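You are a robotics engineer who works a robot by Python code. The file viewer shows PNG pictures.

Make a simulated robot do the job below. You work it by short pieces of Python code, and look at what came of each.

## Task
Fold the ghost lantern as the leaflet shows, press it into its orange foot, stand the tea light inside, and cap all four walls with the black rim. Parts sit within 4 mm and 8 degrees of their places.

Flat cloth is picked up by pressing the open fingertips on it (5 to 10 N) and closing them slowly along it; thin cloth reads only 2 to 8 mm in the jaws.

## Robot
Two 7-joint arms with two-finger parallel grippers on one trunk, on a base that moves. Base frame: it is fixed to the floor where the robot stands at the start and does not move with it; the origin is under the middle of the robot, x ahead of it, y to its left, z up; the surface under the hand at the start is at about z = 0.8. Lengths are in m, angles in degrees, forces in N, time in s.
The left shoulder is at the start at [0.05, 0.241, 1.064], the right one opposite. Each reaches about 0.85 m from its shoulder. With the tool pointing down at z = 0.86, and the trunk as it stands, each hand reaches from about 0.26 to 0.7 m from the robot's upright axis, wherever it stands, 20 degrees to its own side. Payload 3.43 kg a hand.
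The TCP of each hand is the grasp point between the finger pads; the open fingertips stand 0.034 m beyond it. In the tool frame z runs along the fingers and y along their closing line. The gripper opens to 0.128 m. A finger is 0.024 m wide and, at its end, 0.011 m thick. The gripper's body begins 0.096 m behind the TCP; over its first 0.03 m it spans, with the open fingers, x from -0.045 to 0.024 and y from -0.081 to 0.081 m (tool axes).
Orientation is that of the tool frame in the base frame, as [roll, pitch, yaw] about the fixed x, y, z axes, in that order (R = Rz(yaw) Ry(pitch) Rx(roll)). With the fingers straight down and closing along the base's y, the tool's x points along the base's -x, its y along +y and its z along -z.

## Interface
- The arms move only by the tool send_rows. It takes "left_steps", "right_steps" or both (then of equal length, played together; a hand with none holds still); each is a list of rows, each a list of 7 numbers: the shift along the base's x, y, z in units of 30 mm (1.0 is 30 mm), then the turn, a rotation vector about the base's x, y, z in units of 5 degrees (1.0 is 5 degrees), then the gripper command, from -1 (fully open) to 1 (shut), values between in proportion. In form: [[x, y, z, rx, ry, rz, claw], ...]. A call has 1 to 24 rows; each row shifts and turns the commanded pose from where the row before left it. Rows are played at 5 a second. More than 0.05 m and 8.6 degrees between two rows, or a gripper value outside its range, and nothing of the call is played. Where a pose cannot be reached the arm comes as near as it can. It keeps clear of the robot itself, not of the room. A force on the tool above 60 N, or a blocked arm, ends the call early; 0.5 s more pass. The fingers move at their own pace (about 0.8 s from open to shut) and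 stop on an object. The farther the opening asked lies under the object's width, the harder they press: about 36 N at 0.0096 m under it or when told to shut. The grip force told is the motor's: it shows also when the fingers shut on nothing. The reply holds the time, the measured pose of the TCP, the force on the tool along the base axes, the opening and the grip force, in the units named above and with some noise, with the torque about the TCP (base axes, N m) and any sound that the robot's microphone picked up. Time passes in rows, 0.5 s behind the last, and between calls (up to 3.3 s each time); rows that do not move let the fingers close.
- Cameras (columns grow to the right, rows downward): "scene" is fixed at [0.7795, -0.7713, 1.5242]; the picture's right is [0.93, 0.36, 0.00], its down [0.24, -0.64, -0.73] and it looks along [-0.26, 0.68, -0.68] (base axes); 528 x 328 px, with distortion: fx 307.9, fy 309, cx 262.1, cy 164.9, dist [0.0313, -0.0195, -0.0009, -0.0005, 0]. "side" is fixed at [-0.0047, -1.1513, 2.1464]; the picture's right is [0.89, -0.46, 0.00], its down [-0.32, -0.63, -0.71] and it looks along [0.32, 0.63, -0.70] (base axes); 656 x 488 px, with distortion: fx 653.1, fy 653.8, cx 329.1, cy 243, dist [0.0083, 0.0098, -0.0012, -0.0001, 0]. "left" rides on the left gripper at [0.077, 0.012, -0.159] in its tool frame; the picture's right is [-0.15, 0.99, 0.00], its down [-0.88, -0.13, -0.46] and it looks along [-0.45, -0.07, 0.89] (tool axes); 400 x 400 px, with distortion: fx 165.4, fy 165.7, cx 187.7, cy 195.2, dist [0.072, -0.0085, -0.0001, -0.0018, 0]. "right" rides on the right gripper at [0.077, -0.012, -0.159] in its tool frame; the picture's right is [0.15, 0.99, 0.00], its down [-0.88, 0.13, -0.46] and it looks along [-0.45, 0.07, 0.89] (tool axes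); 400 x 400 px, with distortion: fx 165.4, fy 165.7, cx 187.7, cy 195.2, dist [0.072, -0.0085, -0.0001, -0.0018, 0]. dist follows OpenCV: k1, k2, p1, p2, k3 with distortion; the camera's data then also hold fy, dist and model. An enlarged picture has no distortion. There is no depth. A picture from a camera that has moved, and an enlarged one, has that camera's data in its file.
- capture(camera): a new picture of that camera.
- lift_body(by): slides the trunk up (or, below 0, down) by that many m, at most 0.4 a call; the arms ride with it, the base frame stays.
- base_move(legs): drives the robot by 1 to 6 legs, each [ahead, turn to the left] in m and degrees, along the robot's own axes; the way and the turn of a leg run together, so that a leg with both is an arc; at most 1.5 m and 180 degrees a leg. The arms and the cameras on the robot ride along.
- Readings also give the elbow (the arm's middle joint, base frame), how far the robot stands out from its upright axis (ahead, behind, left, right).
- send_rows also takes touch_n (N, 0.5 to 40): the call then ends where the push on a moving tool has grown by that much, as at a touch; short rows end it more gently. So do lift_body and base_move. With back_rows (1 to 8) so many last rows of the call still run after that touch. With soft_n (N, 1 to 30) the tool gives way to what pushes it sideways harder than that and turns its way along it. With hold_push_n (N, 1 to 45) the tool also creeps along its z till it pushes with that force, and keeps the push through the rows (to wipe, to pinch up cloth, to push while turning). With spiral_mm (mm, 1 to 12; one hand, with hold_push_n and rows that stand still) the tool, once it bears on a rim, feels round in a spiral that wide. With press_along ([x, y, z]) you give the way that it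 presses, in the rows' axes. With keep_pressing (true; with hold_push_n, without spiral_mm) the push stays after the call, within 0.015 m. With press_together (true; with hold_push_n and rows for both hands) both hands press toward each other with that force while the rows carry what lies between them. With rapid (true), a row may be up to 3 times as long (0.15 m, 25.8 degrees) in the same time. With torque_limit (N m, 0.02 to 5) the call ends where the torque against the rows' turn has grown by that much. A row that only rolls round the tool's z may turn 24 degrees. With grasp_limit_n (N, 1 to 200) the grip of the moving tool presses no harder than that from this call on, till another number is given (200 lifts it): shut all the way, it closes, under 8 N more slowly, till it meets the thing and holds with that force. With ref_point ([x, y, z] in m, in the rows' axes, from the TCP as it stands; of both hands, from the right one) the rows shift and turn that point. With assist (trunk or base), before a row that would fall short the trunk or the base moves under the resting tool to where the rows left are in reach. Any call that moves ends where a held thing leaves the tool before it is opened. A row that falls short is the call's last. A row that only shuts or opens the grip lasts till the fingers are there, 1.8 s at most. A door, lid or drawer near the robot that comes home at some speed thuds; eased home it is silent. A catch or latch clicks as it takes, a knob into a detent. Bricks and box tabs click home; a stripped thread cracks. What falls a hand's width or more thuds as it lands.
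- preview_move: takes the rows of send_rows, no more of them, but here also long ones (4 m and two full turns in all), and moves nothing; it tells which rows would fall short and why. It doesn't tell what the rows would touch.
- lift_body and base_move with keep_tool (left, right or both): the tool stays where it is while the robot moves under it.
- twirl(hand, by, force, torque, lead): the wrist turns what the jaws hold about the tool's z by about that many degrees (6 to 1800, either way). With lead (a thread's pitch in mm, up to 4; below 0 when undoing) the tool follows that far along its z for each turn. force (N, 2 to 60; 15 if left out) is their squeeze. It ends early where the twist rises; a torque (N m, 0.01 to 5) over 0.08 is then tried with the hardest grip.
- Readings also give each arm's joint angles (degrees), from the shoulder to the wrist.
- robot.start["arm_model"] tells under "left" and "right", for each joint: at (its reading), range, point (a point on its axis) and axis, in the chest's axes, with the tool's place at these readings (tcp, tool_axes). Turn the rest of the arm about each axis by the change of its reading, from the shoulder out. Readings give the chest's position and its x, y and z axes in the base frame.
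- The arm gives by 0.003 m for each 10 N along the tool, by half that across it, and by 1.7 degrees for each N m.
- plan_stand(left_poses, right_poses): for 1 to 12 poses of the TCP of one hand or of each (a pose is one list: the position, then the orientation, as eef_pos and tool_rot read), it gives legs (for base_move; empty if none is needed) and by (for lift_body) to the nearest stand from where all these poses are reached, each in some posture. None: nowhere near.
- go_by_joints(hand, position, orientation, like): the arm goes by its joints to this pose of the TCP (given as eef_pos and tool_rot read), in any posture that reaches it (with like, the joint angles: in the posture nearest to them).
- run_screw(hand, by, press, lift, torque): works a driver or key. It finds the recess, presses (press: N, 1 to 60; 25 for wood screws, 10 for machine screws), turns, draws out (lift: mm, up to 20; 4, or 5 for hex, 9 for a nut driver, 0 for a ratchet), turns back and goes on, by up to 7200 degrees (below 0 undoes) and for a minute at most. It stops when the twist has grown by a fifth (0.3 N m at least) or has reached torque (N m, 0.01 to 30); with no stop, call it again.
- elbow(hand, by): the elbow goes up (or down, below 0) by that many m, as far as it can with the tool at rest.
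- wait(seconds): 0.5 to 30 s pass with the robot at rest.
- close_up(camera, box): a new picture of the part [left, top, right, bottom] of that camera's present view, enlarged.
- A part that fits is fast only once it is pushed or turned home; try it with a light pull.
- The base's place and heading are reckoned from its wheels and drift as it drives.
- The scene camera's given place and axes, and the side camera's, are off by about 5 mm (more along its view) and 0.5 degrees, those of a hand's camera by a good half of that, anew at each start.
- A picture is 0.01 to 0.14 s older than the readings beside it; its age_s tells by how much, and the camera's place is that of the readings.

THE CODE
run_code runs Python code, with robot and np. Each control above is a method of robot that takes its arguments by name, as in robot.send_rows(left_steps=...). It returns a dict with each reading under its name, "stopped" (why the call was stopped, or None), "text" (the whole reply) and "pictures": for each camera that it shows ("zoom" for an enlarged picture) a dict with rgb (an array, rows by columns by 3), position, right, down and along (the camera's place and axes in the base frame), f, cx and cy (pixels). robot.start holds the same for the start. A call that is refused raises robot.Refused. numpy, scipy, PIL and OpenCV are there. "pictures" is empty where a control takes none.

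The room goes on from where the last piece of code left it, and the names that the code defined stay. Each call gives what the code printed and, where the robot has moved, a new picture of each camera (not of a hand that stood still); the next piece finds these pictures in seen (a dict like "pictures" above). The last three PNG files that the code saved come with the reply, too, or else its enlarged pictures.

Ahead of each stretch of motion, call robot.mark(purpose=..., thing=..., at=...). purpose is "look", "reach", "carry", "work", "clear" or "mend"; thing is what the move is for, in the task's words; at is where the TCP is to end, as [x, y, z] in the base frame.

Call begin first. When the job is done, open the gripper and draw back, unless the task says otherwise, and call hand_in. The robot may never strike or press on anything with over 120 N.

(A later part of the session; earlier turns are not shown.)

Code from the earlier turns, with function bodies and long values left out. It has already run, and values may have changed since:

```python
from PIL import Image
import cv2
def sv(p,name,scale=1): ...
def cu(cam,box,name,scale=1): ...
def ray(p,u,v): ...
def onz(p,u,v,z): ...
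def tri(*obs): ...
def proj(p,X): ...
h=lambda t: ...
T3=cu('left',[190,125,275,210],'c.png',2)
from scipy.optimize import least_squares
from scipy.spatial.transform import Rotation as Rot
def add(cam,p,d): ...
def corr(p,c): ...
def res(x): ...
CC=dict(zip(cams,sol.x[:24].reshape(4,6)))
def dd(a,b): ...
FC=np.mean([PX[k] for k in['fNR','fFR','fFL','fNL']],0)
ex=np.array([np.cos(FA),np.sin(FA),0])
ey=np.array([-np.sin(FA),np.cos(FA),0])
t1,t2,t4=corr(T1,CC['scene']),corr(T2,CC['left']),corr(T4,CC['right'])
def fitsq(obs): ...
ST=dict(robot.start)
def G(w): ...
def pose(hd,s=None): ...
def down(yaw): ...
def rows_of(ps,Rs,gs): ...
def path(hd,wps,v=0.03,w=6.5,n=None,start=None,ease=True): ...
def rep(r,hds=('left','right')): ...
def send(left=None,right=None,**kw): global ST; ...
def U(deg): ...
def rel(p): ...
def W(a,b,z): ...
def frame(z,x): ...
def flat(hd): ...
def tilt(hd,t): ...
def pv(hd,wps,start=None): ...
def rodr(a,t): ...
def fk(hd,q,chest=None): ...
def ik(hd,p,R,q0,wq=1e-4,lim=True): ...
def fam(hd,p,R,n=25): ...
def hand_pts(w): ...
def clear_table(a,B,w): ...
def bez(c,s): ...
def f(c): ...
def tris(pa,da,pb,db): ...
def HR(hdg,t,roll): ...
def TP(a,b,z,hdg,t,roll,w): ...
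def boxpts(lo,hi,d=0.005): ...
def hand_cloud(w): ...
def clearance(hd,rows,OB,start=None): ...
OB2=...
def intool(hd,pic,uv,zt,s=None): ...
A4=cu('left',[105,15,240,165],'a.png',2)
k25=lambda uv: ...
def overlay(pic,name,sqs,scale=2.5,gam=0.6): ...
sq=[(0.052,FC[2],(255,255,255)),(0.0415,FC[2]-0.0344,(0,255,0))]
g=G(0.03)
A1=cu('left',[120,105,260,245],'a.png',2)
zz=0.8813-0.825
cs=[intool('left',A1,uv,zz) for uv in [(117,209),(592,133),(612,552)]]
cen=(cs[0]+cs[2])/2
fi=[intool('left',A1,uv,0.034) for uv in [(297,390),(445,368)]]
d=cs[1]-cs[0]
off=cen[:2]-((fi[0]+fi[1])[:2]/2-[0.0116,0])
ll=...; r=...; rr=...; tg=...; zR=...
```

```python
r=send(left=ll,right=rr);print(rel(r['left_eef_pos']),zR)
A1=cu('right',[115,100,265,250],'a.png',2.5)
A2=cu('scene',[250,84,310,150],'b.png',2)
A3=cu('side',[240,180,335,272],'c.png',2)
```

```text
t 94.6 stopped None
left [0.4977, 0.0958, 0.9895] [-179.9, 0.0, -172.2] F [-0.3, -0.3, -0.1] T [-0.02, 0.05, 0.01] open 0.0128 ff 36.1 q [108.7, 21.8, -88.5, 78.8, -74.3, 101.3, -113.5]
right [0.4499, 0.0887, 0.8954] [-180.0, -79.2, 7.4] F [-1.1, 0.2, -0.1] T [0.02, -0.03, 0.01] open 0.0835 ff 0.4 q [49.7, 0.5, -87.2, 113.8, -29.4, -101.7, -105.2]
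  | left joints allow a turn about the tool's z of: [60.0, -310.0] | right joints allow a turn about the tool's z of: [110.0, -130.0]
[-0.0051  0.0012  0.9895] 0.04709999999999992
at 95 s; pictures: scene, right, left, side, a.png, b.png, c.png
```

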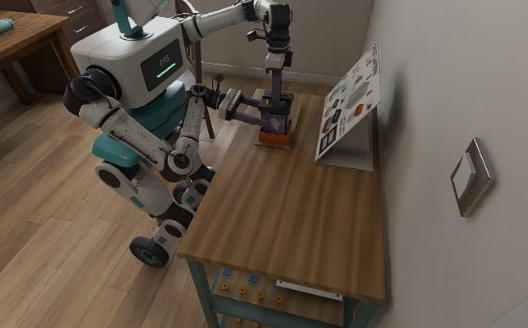

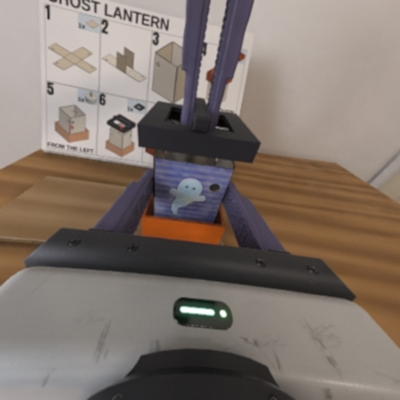

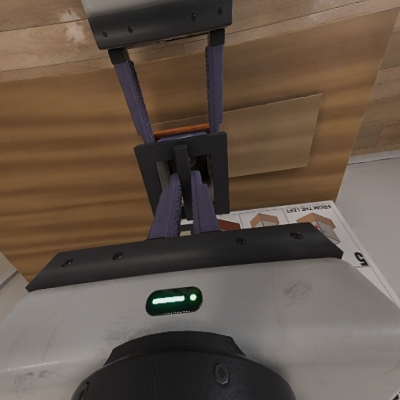

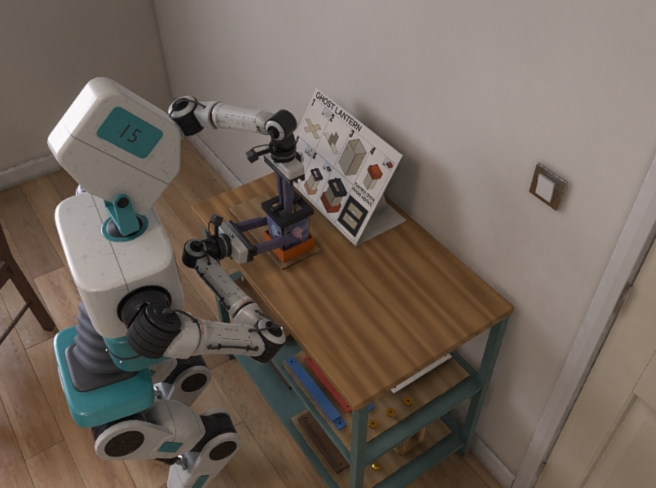

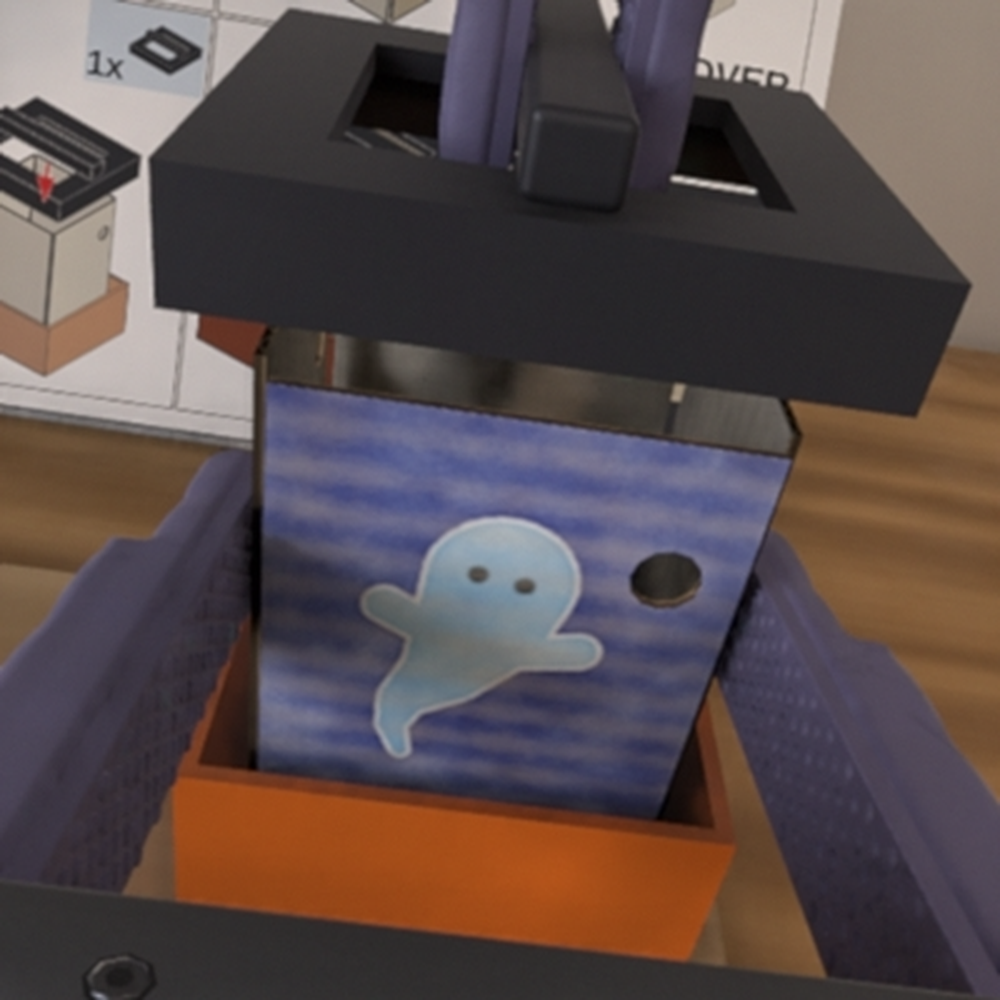

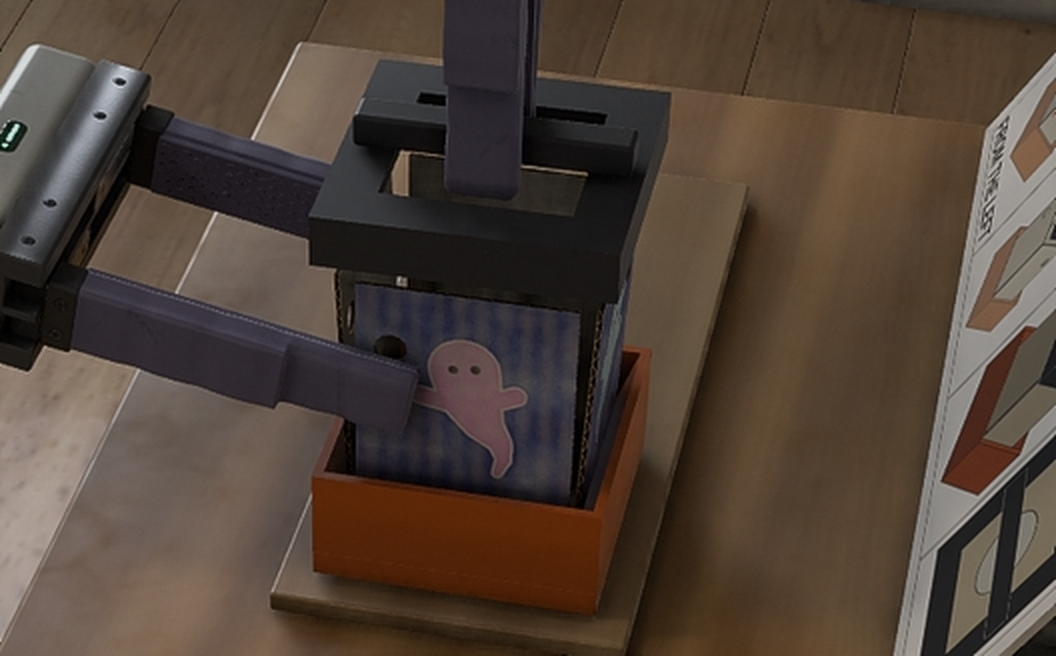

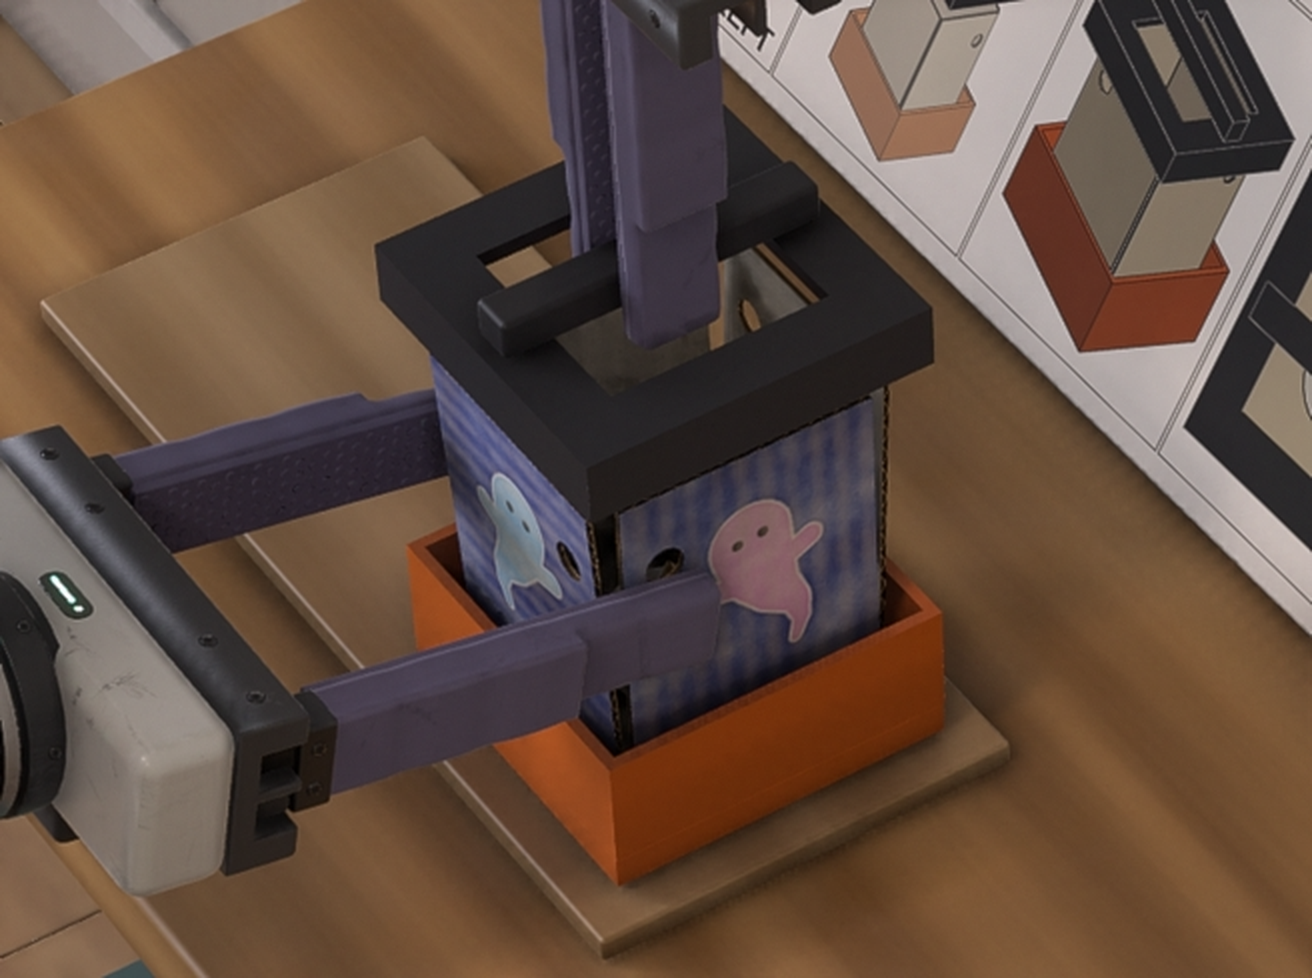

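```python
a2,a3=corr(A2,CC['scene']),corr(A3,CC['side'])
def fitbox(obs,x0):
    def f(x):
        e1=U(7.4+x[3]);e2=U(97.4+x[3])
        return np.concatenate([proj(p,W(x[0],x[1],x[2]+dz)+0.052*(sx*e1+sy*e2))[0]-h(uv) for p,sx,sy,dz,uv in obs])
    s=least_squares(f,x0,x_scale=[.001,.001,.001,1]);return s.x,np.abs(s.fun).max()
print('rim',fitbox([(a2,-1,-1,0,(307,215)),(a2,1,-1,0,(622,259)),(a2,1,1,0,(672,93)),(a2,-1,1,0,(380,60)),(a3,-1,-1,0,(588,468)),(a3,1,-1,0,(932,309)),(a3,-1,1,0,(374,246))],[0,0,.96,0]))
print('foot',fitbox([(a2,-1,-1,0,(312,473)),(a2,1,-1,0,(600,520)),(a2,1,1,0,(652,350)),(a3,-1,-1,0,(613,767)),(a3,1,-1,0,(944,612)),(a3,-1,1,0,(407,545))],[0,0,.85,0]))
for k,uv in dict(A1=(335,272),D2=(355,284),D1=(580,314),C2=(604,308)).items(): print(k,rel(onz(a2,*h(uv),0.9265)))
print('R rim',fitbox([(A1,-1,1,0,k25((150,157))),(A1,-1,-1,0,k25((971,286))),(A1,1,1,0,k25((287,8))),(A1,1,-1,0,k25((808,94)))],[0,0,.96,0]))
x,_=fitbox([(A1,-1,1,0,k25((176,776))),(A1,-1,-1,0,k25((733,843))),(A1,-1,1,-.02,k25((177,857)))],[0,0,.85,0])
for uv in [(176,776),(733,843)]: print(rel(onz(A1,*h(k25(uv)),0.8535)))
for uv in [(267,384),(792,459)]: print(rel(onz(A1,*h(k25(uv)),0.930)))
```

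```text
rim (array([ 0.0001, -0.0001,  0.9575,  0.4442]), np.float64(1.3295033799312819))
foot (array([ 0.0005, -0.0015,  0.8511, -0.0148]), np.float64(1.3910205628790209))
A1 [-0.0468 -0.037   0.9265]
D2 [-0.0385 -0.0424  0.9265]
D1 [ 0.0387 -0.0416  0.9265]
C2 [ 0.0458 -0.0363  0.9265]
R rim (array([-0.0012, -0.0012,  0.9567,  0.0726]), np.float64(0.637977968648201))
[-0.0568  0.0493  0.8535]
[-0.057  -0.0508  0.8535]
[-0.0552  0.0355  0.93  ]
[-0.0553 -0.0377  0.93  ]
at 95 s; pictures: none, as the robot has not moved
```

```python
d=-0.0006*ex-0.0007*ey
rows=[[d[0]/0.03,d[1]/0.03,-0.004/0.03,0,0,-0.06,1],[0,0,-0.004/0.03,0,0,0,1]]+[[0,0,-0.002/0.03,0,0,0,1]]*12
r=send(left=rows,touch_n=5);rep(r,['right'])
A1=cu('right',[115,100,265,250],'a.png',2.5)
A2=cu('scene',[250,84,310,150],'b.png',2)
A3=cu('side',[240,180,335,272],'c.png',2)
```

```text
t 97.7 stopped stopped in row 13 (left hand): the force on the tool changed by as much as was asked; the commanded pose now lies on the row's line, as far along as the tool got
left [0.4975, 0.0951, 0.9625] [-179.8, -0.1, -172.8] F [0.4, -0.3, 0.6] T [-0.01, 0.06, 0.0] open 0.0128 ff 35.8 q [107.2, 22.5, -90.7, 81.1, -75.0, 98.1, -113.3]
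  | left joints allow a turn about the tool's z of: [60.0, -310.0] | stopped in row 13 (left hand): the force on the tool changed by as much as was asked; the commanded pose now lies on the row's line, as far along as the tool got
t 97.7 stopped stopped in row 13 (left hand): the force on the tool changed by as much as was asked; the commanded pose now lies on the row's line, as far along as the tool got
right [0.4499, 0.0888, 0.8954] [179.9, -79.2, 7.5] F [-0.3, 0.5, 0.5] T [-0.01, 0.01, -0.02] open 0.0835 ff 0.3 q [49.7, 0.5, -87.2, 113.8, -29.4, -101.7, -105.2]
  | left joints allow a turn about the tool's z of: [60.0, -310.0] | stopped in row 13 (left hand): the force on the tool changed by as much as was asked; the commanded pose now lies on the row's line, as far along as the tool got
at 98 s; pictures: scene, left, side, a.png, b.png, c.png
```

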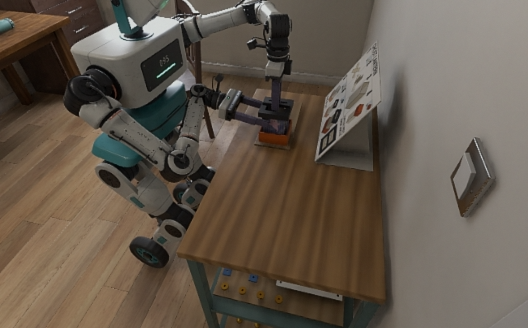

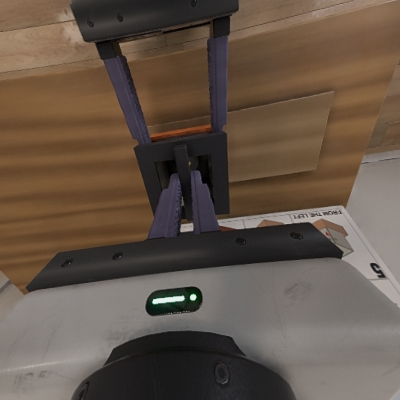

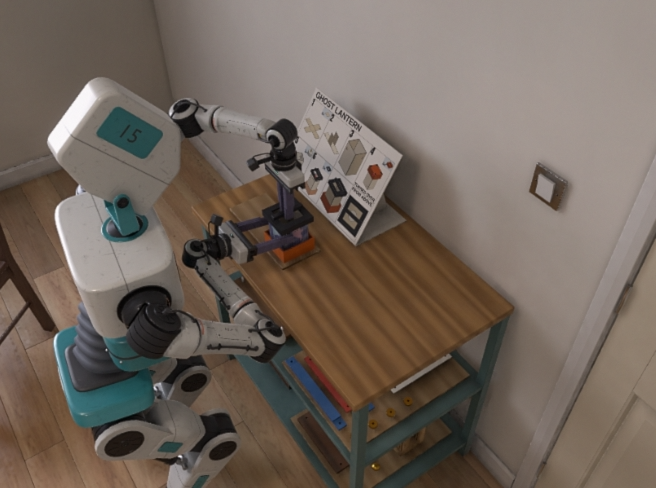

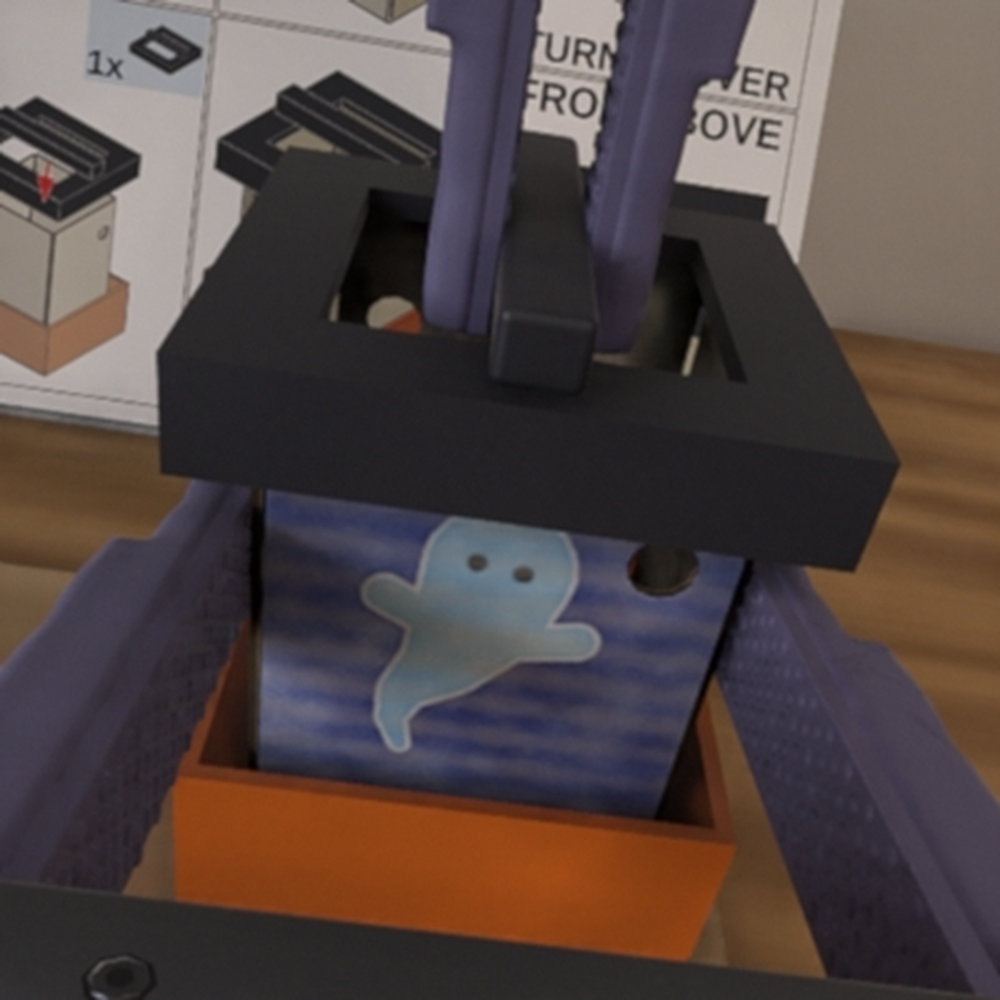

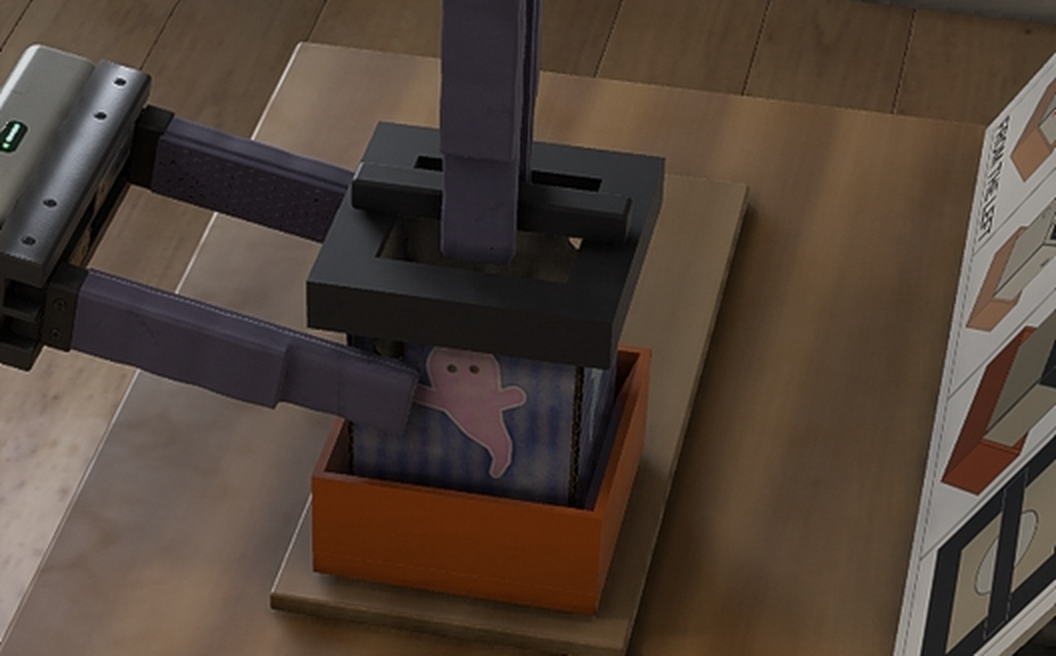

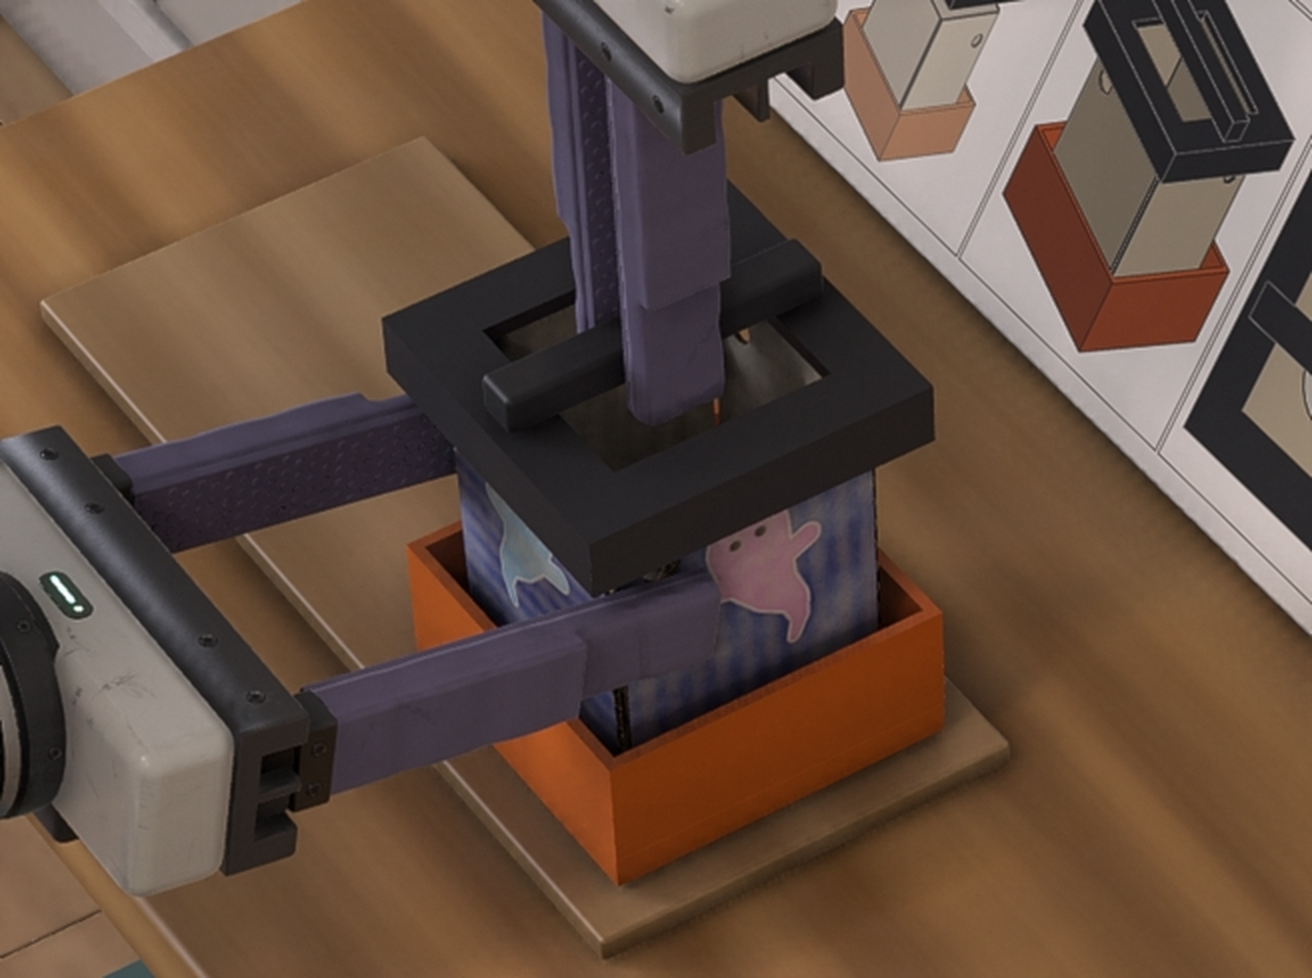

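```python
def shift(Pa,Pb,X,n=24):
    g1=cv2.cvtColor(Pa['rgb'],cv2.COLOR_RGB2GRAY).astype(np.float32);g2=cv2.cvtColor(Pb['rgb'],cv2.COLOR_RGB2GRAY).astype(np.float32)
    c=corr(Pa,CC['scene']);u,v=proj(c,X)[0].astype(int);s=np.diff(proj(c,[X,X+[0,0,.001]]),axis=0)[0,1]
    T=g1[v-n:v+n,u-n:u+n];S=g2[v-n-12:v+n+12,u-n-12:u+n+12]
    m=cv2.matchTemplate(cv2.resize(S,None,fx=5,fy=5,interpolation=cv2.INTER_CUBIC),cv2.resize(T,None,fx=5,fy=5,interpolation=cv2.INTER_CUBIC),cv2.TM_CCOEFF_NORMED)
    _,mx,_,l=cv2.minMaxLoc(m);return 'dx px %.1f up mm %.2f (%.2f)'%(l[0]/5-12,(l[1]/5-12)/s,mx)
def cmpz(Pa,Pb):
    for k,X in dict(rimN=W(-.052,-.052,.922),rimF=W(.052,.052,.925),wall=W(.012,-.042,.872),footN=W(-.052,-.052,.843),footF=W(.052,-.052,.845)).items(): print(k,shift(Pa,Pb,X,14))
P0=A2
p,R=pose('left')
robot.mark(purpose='work',thing='black rim',at=[float(v) for v in p-[0,0,0.001]])
r=send(left=[[0,0,-0.0015/0.03,0,0,0,1]]*9,right=[[0,0,0,0,0,0,G(0.1)]]*9,touch_n=24)
P1=cu('scene',[250,84,310,150],'b.png',2);cmpz(P0,P1)
A1=cu('right',[115,100,265,250],'a.png',2.5)
```

```text
t 100.4 stopped None
left [0.4975, 0.0975, 0.962] [-179.7, 0.5, -172.7] F [0.3, 0.9, 23.4] T [0.13, 0.12, 0.0] open 0.0128 ff 36.0 q [106.9, 23.0, -90.6, 81.8, -75.6, 97.6, -112.9]
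right [0.4494, 0.0891, 0.8955] [179.7, -79.3, 7.6] F [1.2, -0.4, 0.2] T [0.01, -0.02, -0.01] open 0.0994 ff 0.1 q [49.7, 0.5, -87.2, 113.5, -29.4, -101.6, -105.1]
  | left joints allow a turn about the tool's z of: [60.0, -310.0] | right joints allow a turn about the tool's z of: [120.0, -130.0]
rimN dx px 0.4 up mm -0.32 (0.98)
rimF dx px 0.2 up mm -0.16 (0.99)
wall dx px 0.0 up mm -0.35 (0.99)
footN dx px 0.0 up mm -0.18 (0.99)
footF dx px 0.0 up mm -0.18 (0.99)
at 100 s; pictures: scene, right, side, b.png, a.png
```

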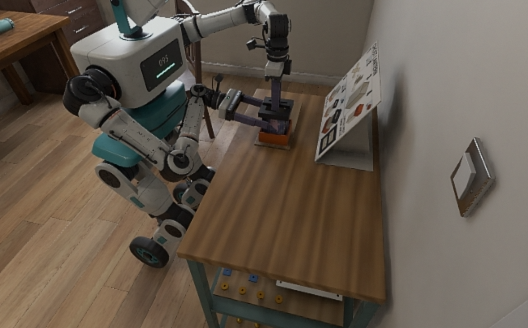

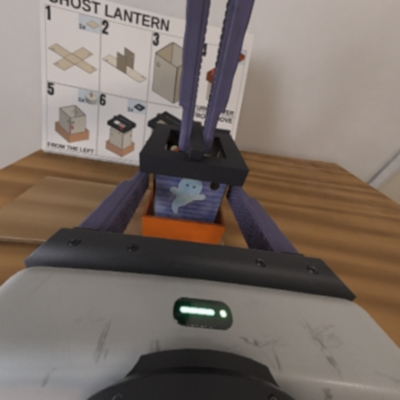

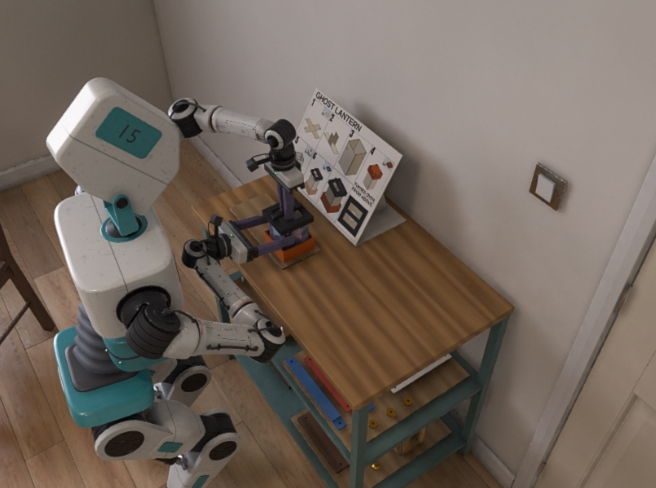

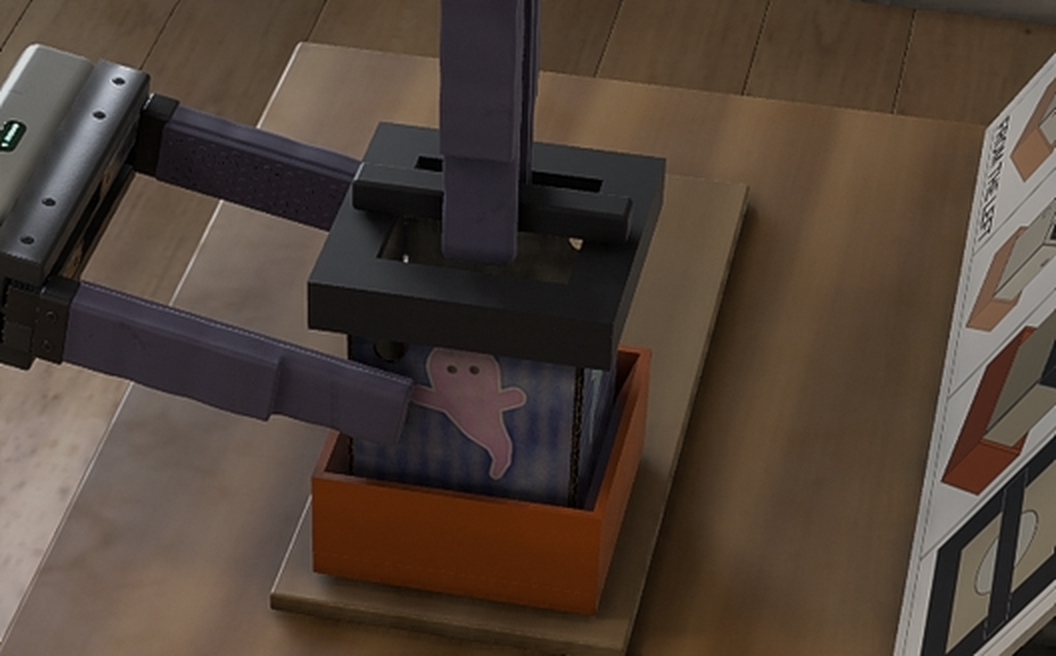

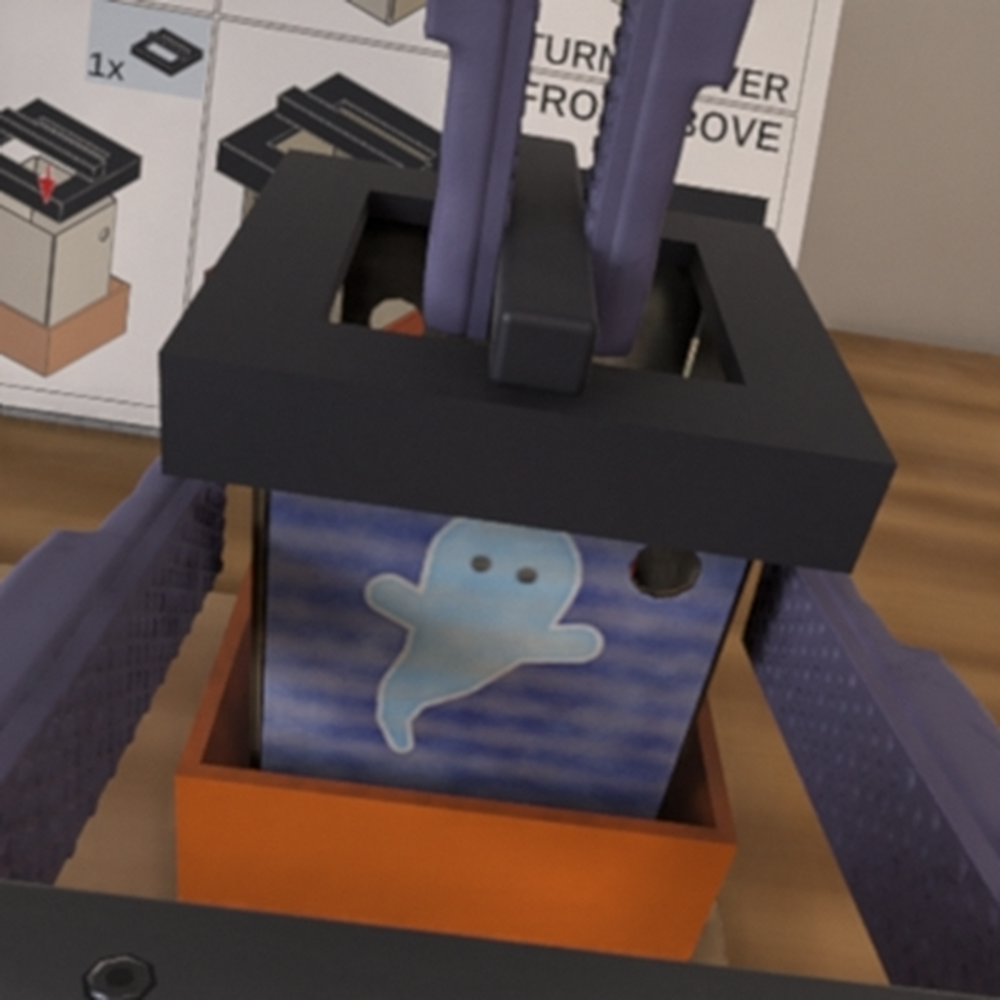

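```python
robot.mark(purpose='work',thing='black rim',at=[float(v) for v in p+[0,0,0.003]])
r=send(left=[[0,0,d/30,0,0,0,1] for d in (4,4,3,2.5,2,1.5)]+[[0,0,0,0,0,0,1]]*3)
P2=cu('scene',[250,84,310,150],'b.png',2);cmpz(P0,P2)
A1=cu('right',[115,100,265,250],'a.png',2.5)
```

```text
t 102.2 stopped None
left [0.4982, 0.0945, 0.9645] [-179.8, 0.2, -172.8] F [-0.3, -0.3, -0.4] T [0.01, -0.01, -0.02] open 0.0128 ff 36.1 q [107.3, 22.6, -90.3, 81.0, -75.1, 98.4, -113.3]
  | left_mean force: [-0.21, 0.11, -0.7] | right_mean force: [0.03, 0.09, -0.13] | left joints allow a turn about the tool's z of: [60.0, -310.0]
rimN dx px 1.2 up mm 4.05 (0.98)
rimF dx px 1.6 up mm 3.29 (0.99)
wall dx px 0.6 up mm 3.29 (0.99)
footN dx px 0.0 up mm -0.00 (1.00)
footF dx px 0.0 up mm -0.00 (0.99)
at 102 s; pictures: scene, left, side, b.png, a.png
```

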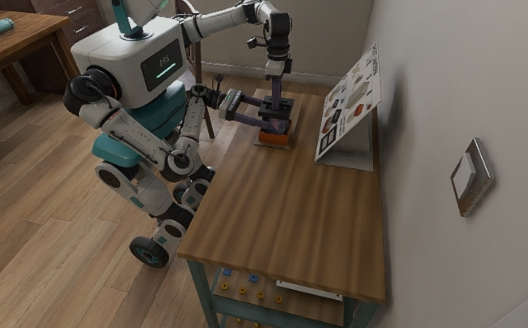

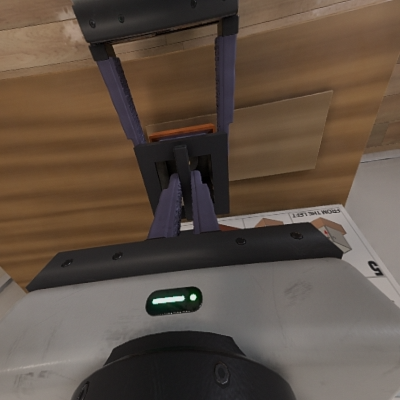

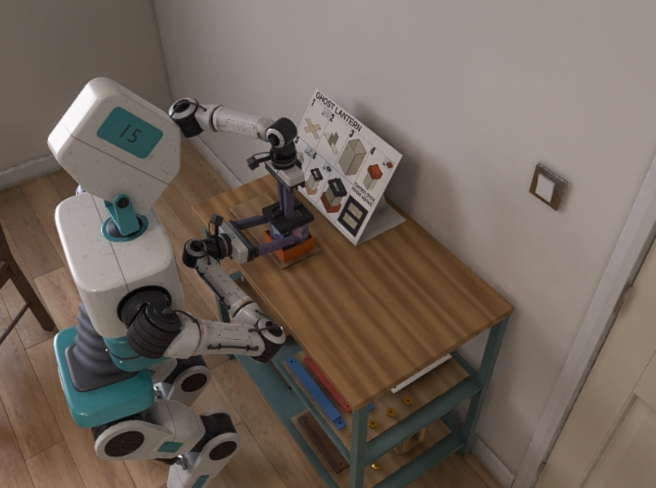

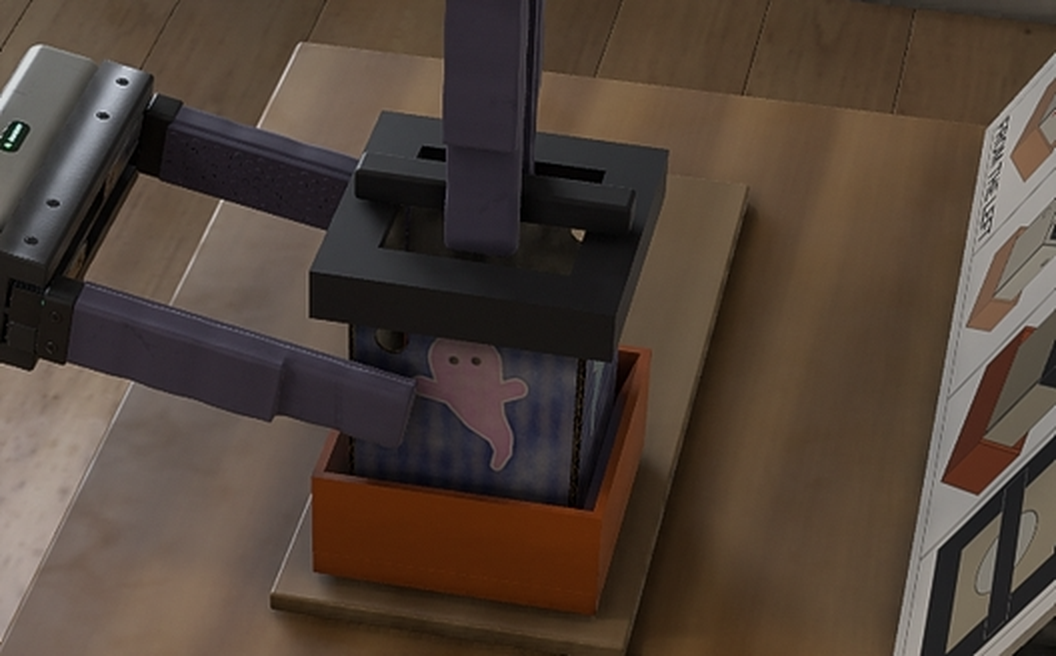

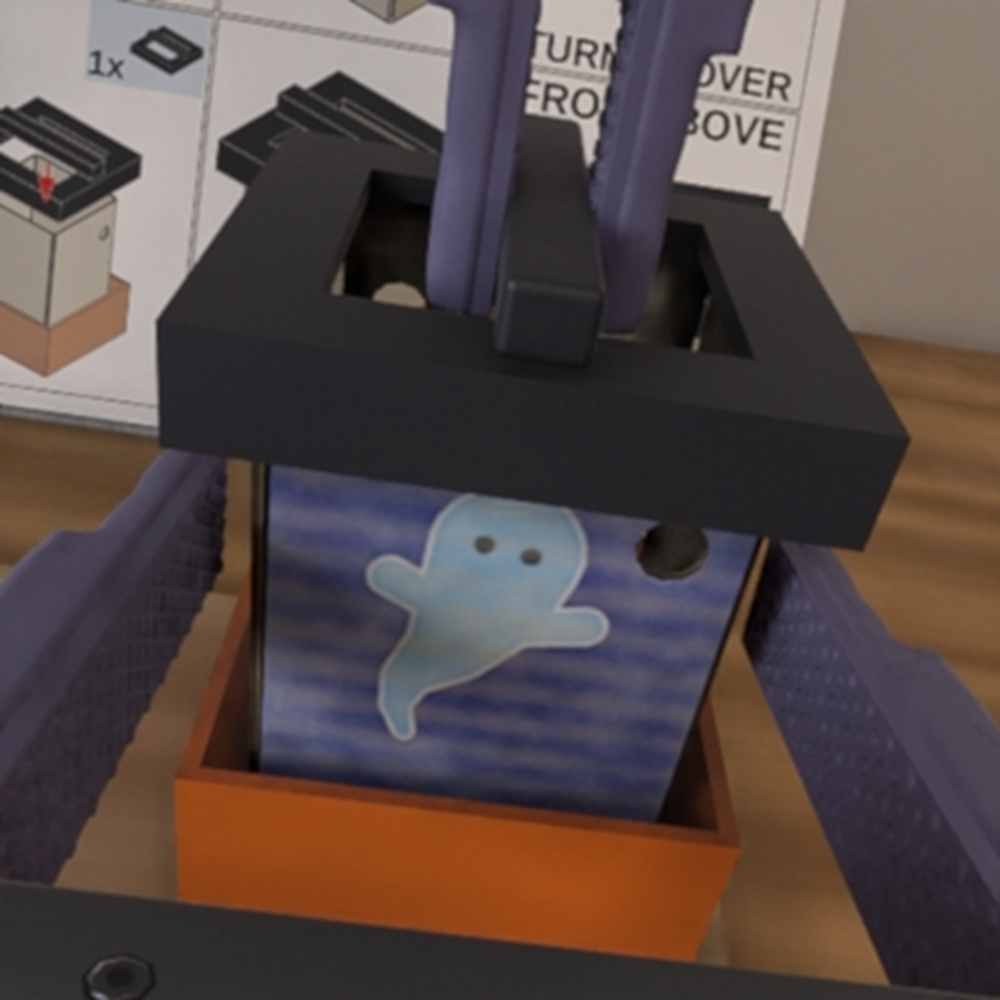

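```python
P3=cu('scene',[250,84,310,150],'b.png',2);cmpz(P2,P3);print([k for k in r.keys() if k not in robot.start])
p,R=pose('left')
robot.mark(purpose='work',thing='ghost lantern into its orange foot',at=[float(p[0]),float(p[1]),0.962])
r=send(left=[[0,0,d/30,0,0,0,1] for d in (4,9,10,7,2,-2,-7,-8,-6,-3)])
print(r['text'][-200:])
if not r['stopped']:
    r=send(left=[[0,0,-1.5/30,0,0,0,1]]*3+[[0,0,-0.8/30,0,0,0,1]]*12,touch_n=2)
P3=cu('scene',[250,84,310,150],'b.png',2);cmpz(P0,P3)
A1=cu('right',[115,100,265,250],'a.png',2.5)
```

```text
rimN dx px 0.0 up mm -0.00 (1.00)
rimF dx px 0.0 up mm -0.00 (1.00)
wall dx px 0.0 up mm -0.00 (1.00)
footN dx px 0.0 up mm -0.00 (1.00)
footF dx px 0.0 up mm -0.00 (1.00)
['left_mean force', 'right_mean force', "left joints allow a turn about the tool's z of"]
t 104.5 stopped None
left [0.4988, 0.0968, 0.9707] [-179.8, 0.2, -172.7] F [-0.6, 0.0, -1.1] T [-0.01, 0.01, 0.0] open 0.0128 ff 36.0 q [107.5, 22.3, -89.6, 80.3, -75.1, 99.3, -113.5]
  | left joints allow a turn about the tool's z of: [60.0, -310.0]
]
robot x, y, heading: [-0.0001, -0.0005, -0.1]
stands out: [0.545, 0.28, 0.401, 0.293]
chest position: [0.0015, -0.0001, 1.0633]
chest axes: [[1.0, 0.0, -0.0001], [0.0, 1.0, 0.0], [0.0001, 0.0, 1.0]]
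t 107.5 stopped stopped in row 12 (left hand): the force on the tool changed by as much as was asked; the commanded pose now lies on the row's line, as far along as the tool got
left [0.4979, 0.0963, 0.9619] [-179.8, 0.3, -172.7] F [-0.1, 0.5, 0.4] T [0.0, -0.04, 0.02] open 0.0128 ff 35.8 q [106.7, 22.7, -89.9, 81.3, -75.8, 98.4, -113.0]
  | left joints allow a turn about the tool's z of: [60.0, -310.0] | stopped in row 12 (left hand): the force on the tool changed by as much as was asked; the commanded pose now lies on the row's line, as far along as the tool got
rimN dx px 1.4 up mm 0.65 (0.98)
rimF dx px 1.2 up mm -0.00 (0.99)
wall dx px 1.0 up mm -0.00 (0.99)
footN dx px 0.0 up mm -0.00 (1.00)
footF dx px 0.0 up mm -0.00 (0.99)
at 107 s; pictures: scene, left, side, b.png, a.png
```

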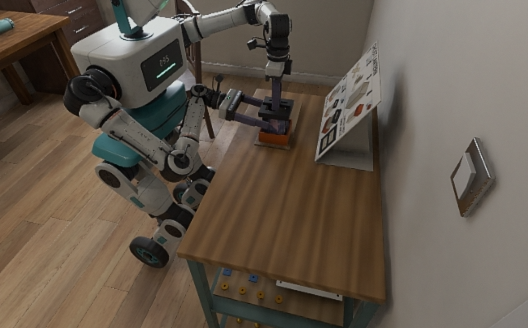

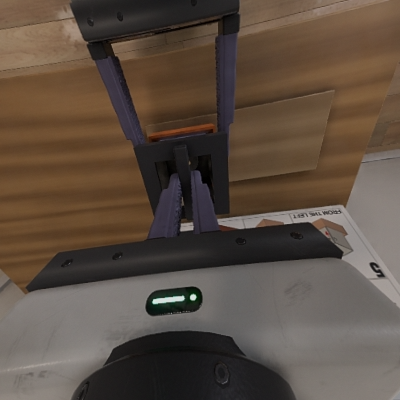

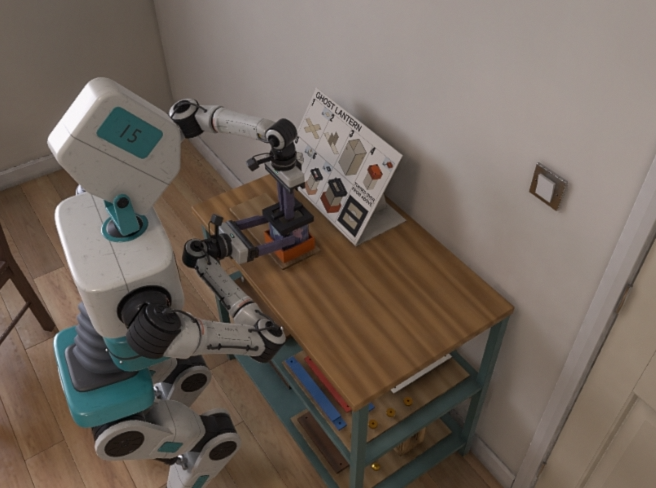

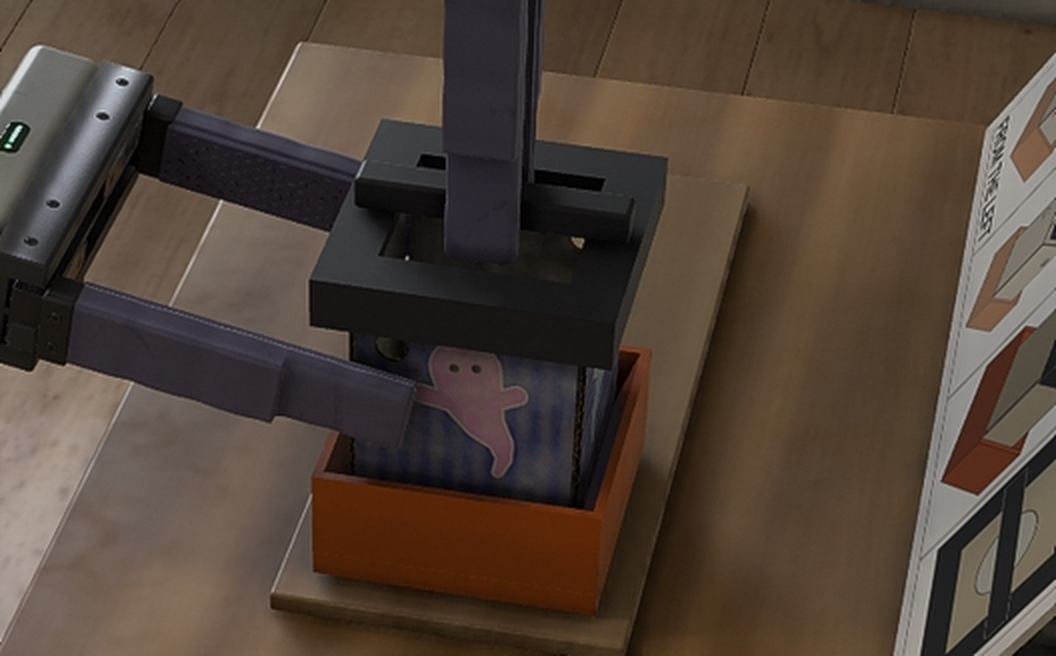

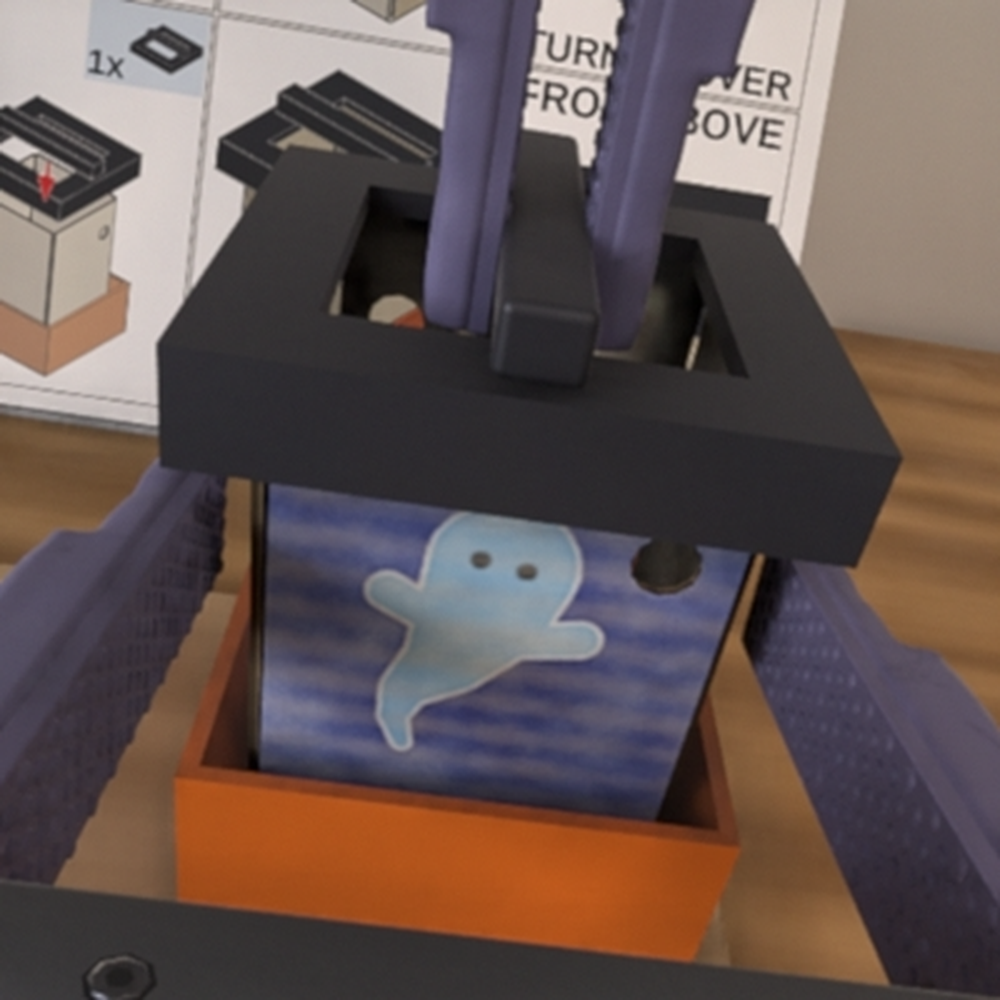

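```python
r=send(left=[[0,0,-d/30,0,0,0,1] for d in (2,3,3,3,3,2,1.5)])
P4=cu('scene',[250,84,310,150],'a.png',2);cmpz(P0,P4)
if not r['stopped']:
    r=send(left=[[0,0,d/30,0,0,0,1] for d in (4,5,5,3,2,1)]+[[0,0,0,0,0,0,1]]*2)
    P5=cu('scene',[250,84,310,150],'b.png',2);cmpz(P0,P5)
```

```text
t 109.0 stopped None
left [0.4974, 0.0953, 0.96] [-179.7, 0.9, -172.8] F [-0.3, 2.2, 26.2] T [0.14, 0.01, -0.01] open 0.0129 ff 36.2 q [106.2, 23.0, -89.9, 82.0, -76.5, 97.8, -112.7]
  | left joints allow a turn about the tool's z of: [60.0, -310.0]
rimN dx px 1.0 up mm -0.49 (0.98)
rimF dx px 0.8 up mm -0.33 (0.99)
wall dx px 0.6 up mm -0.52 (0.99)
footN dx px 0.0 up mm -0.18 (0.99)
footF dx px 0.0 up mm -0.18 (0.99)
t 110.7 stopped None
left [0.497, 0.0967, 0.9652] [-179.8, 0.1, -172.7] F [0.2, 0.9, -1.0] T [0.04, 0.0, 0.02] open 0.0128 ff 35.4 q [106.7, 22.7, -89.5, 81.1, -75.7, 98.9, -113.2]
  | left_mean force: [0.34, -0.38, -0.34] | right_mean force: [-0.31, -0.6, -0.06] | left joints allow a turn about the tool's z of: [60.0, -310.0]
rimN dx px 1.2 up mm 5.84 (0.98)
rimF dx px 1.6 up mm 4.94 (0.98)
wall dx px 1.0 up mm 4.84 (0.98)
footN dx px 0.0 up mm -0.00 (0.99)
footF dx px 0.0 up mm -0.18 (0.99)
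at 111 s; pictures: scene, side, a.png, b.png
```

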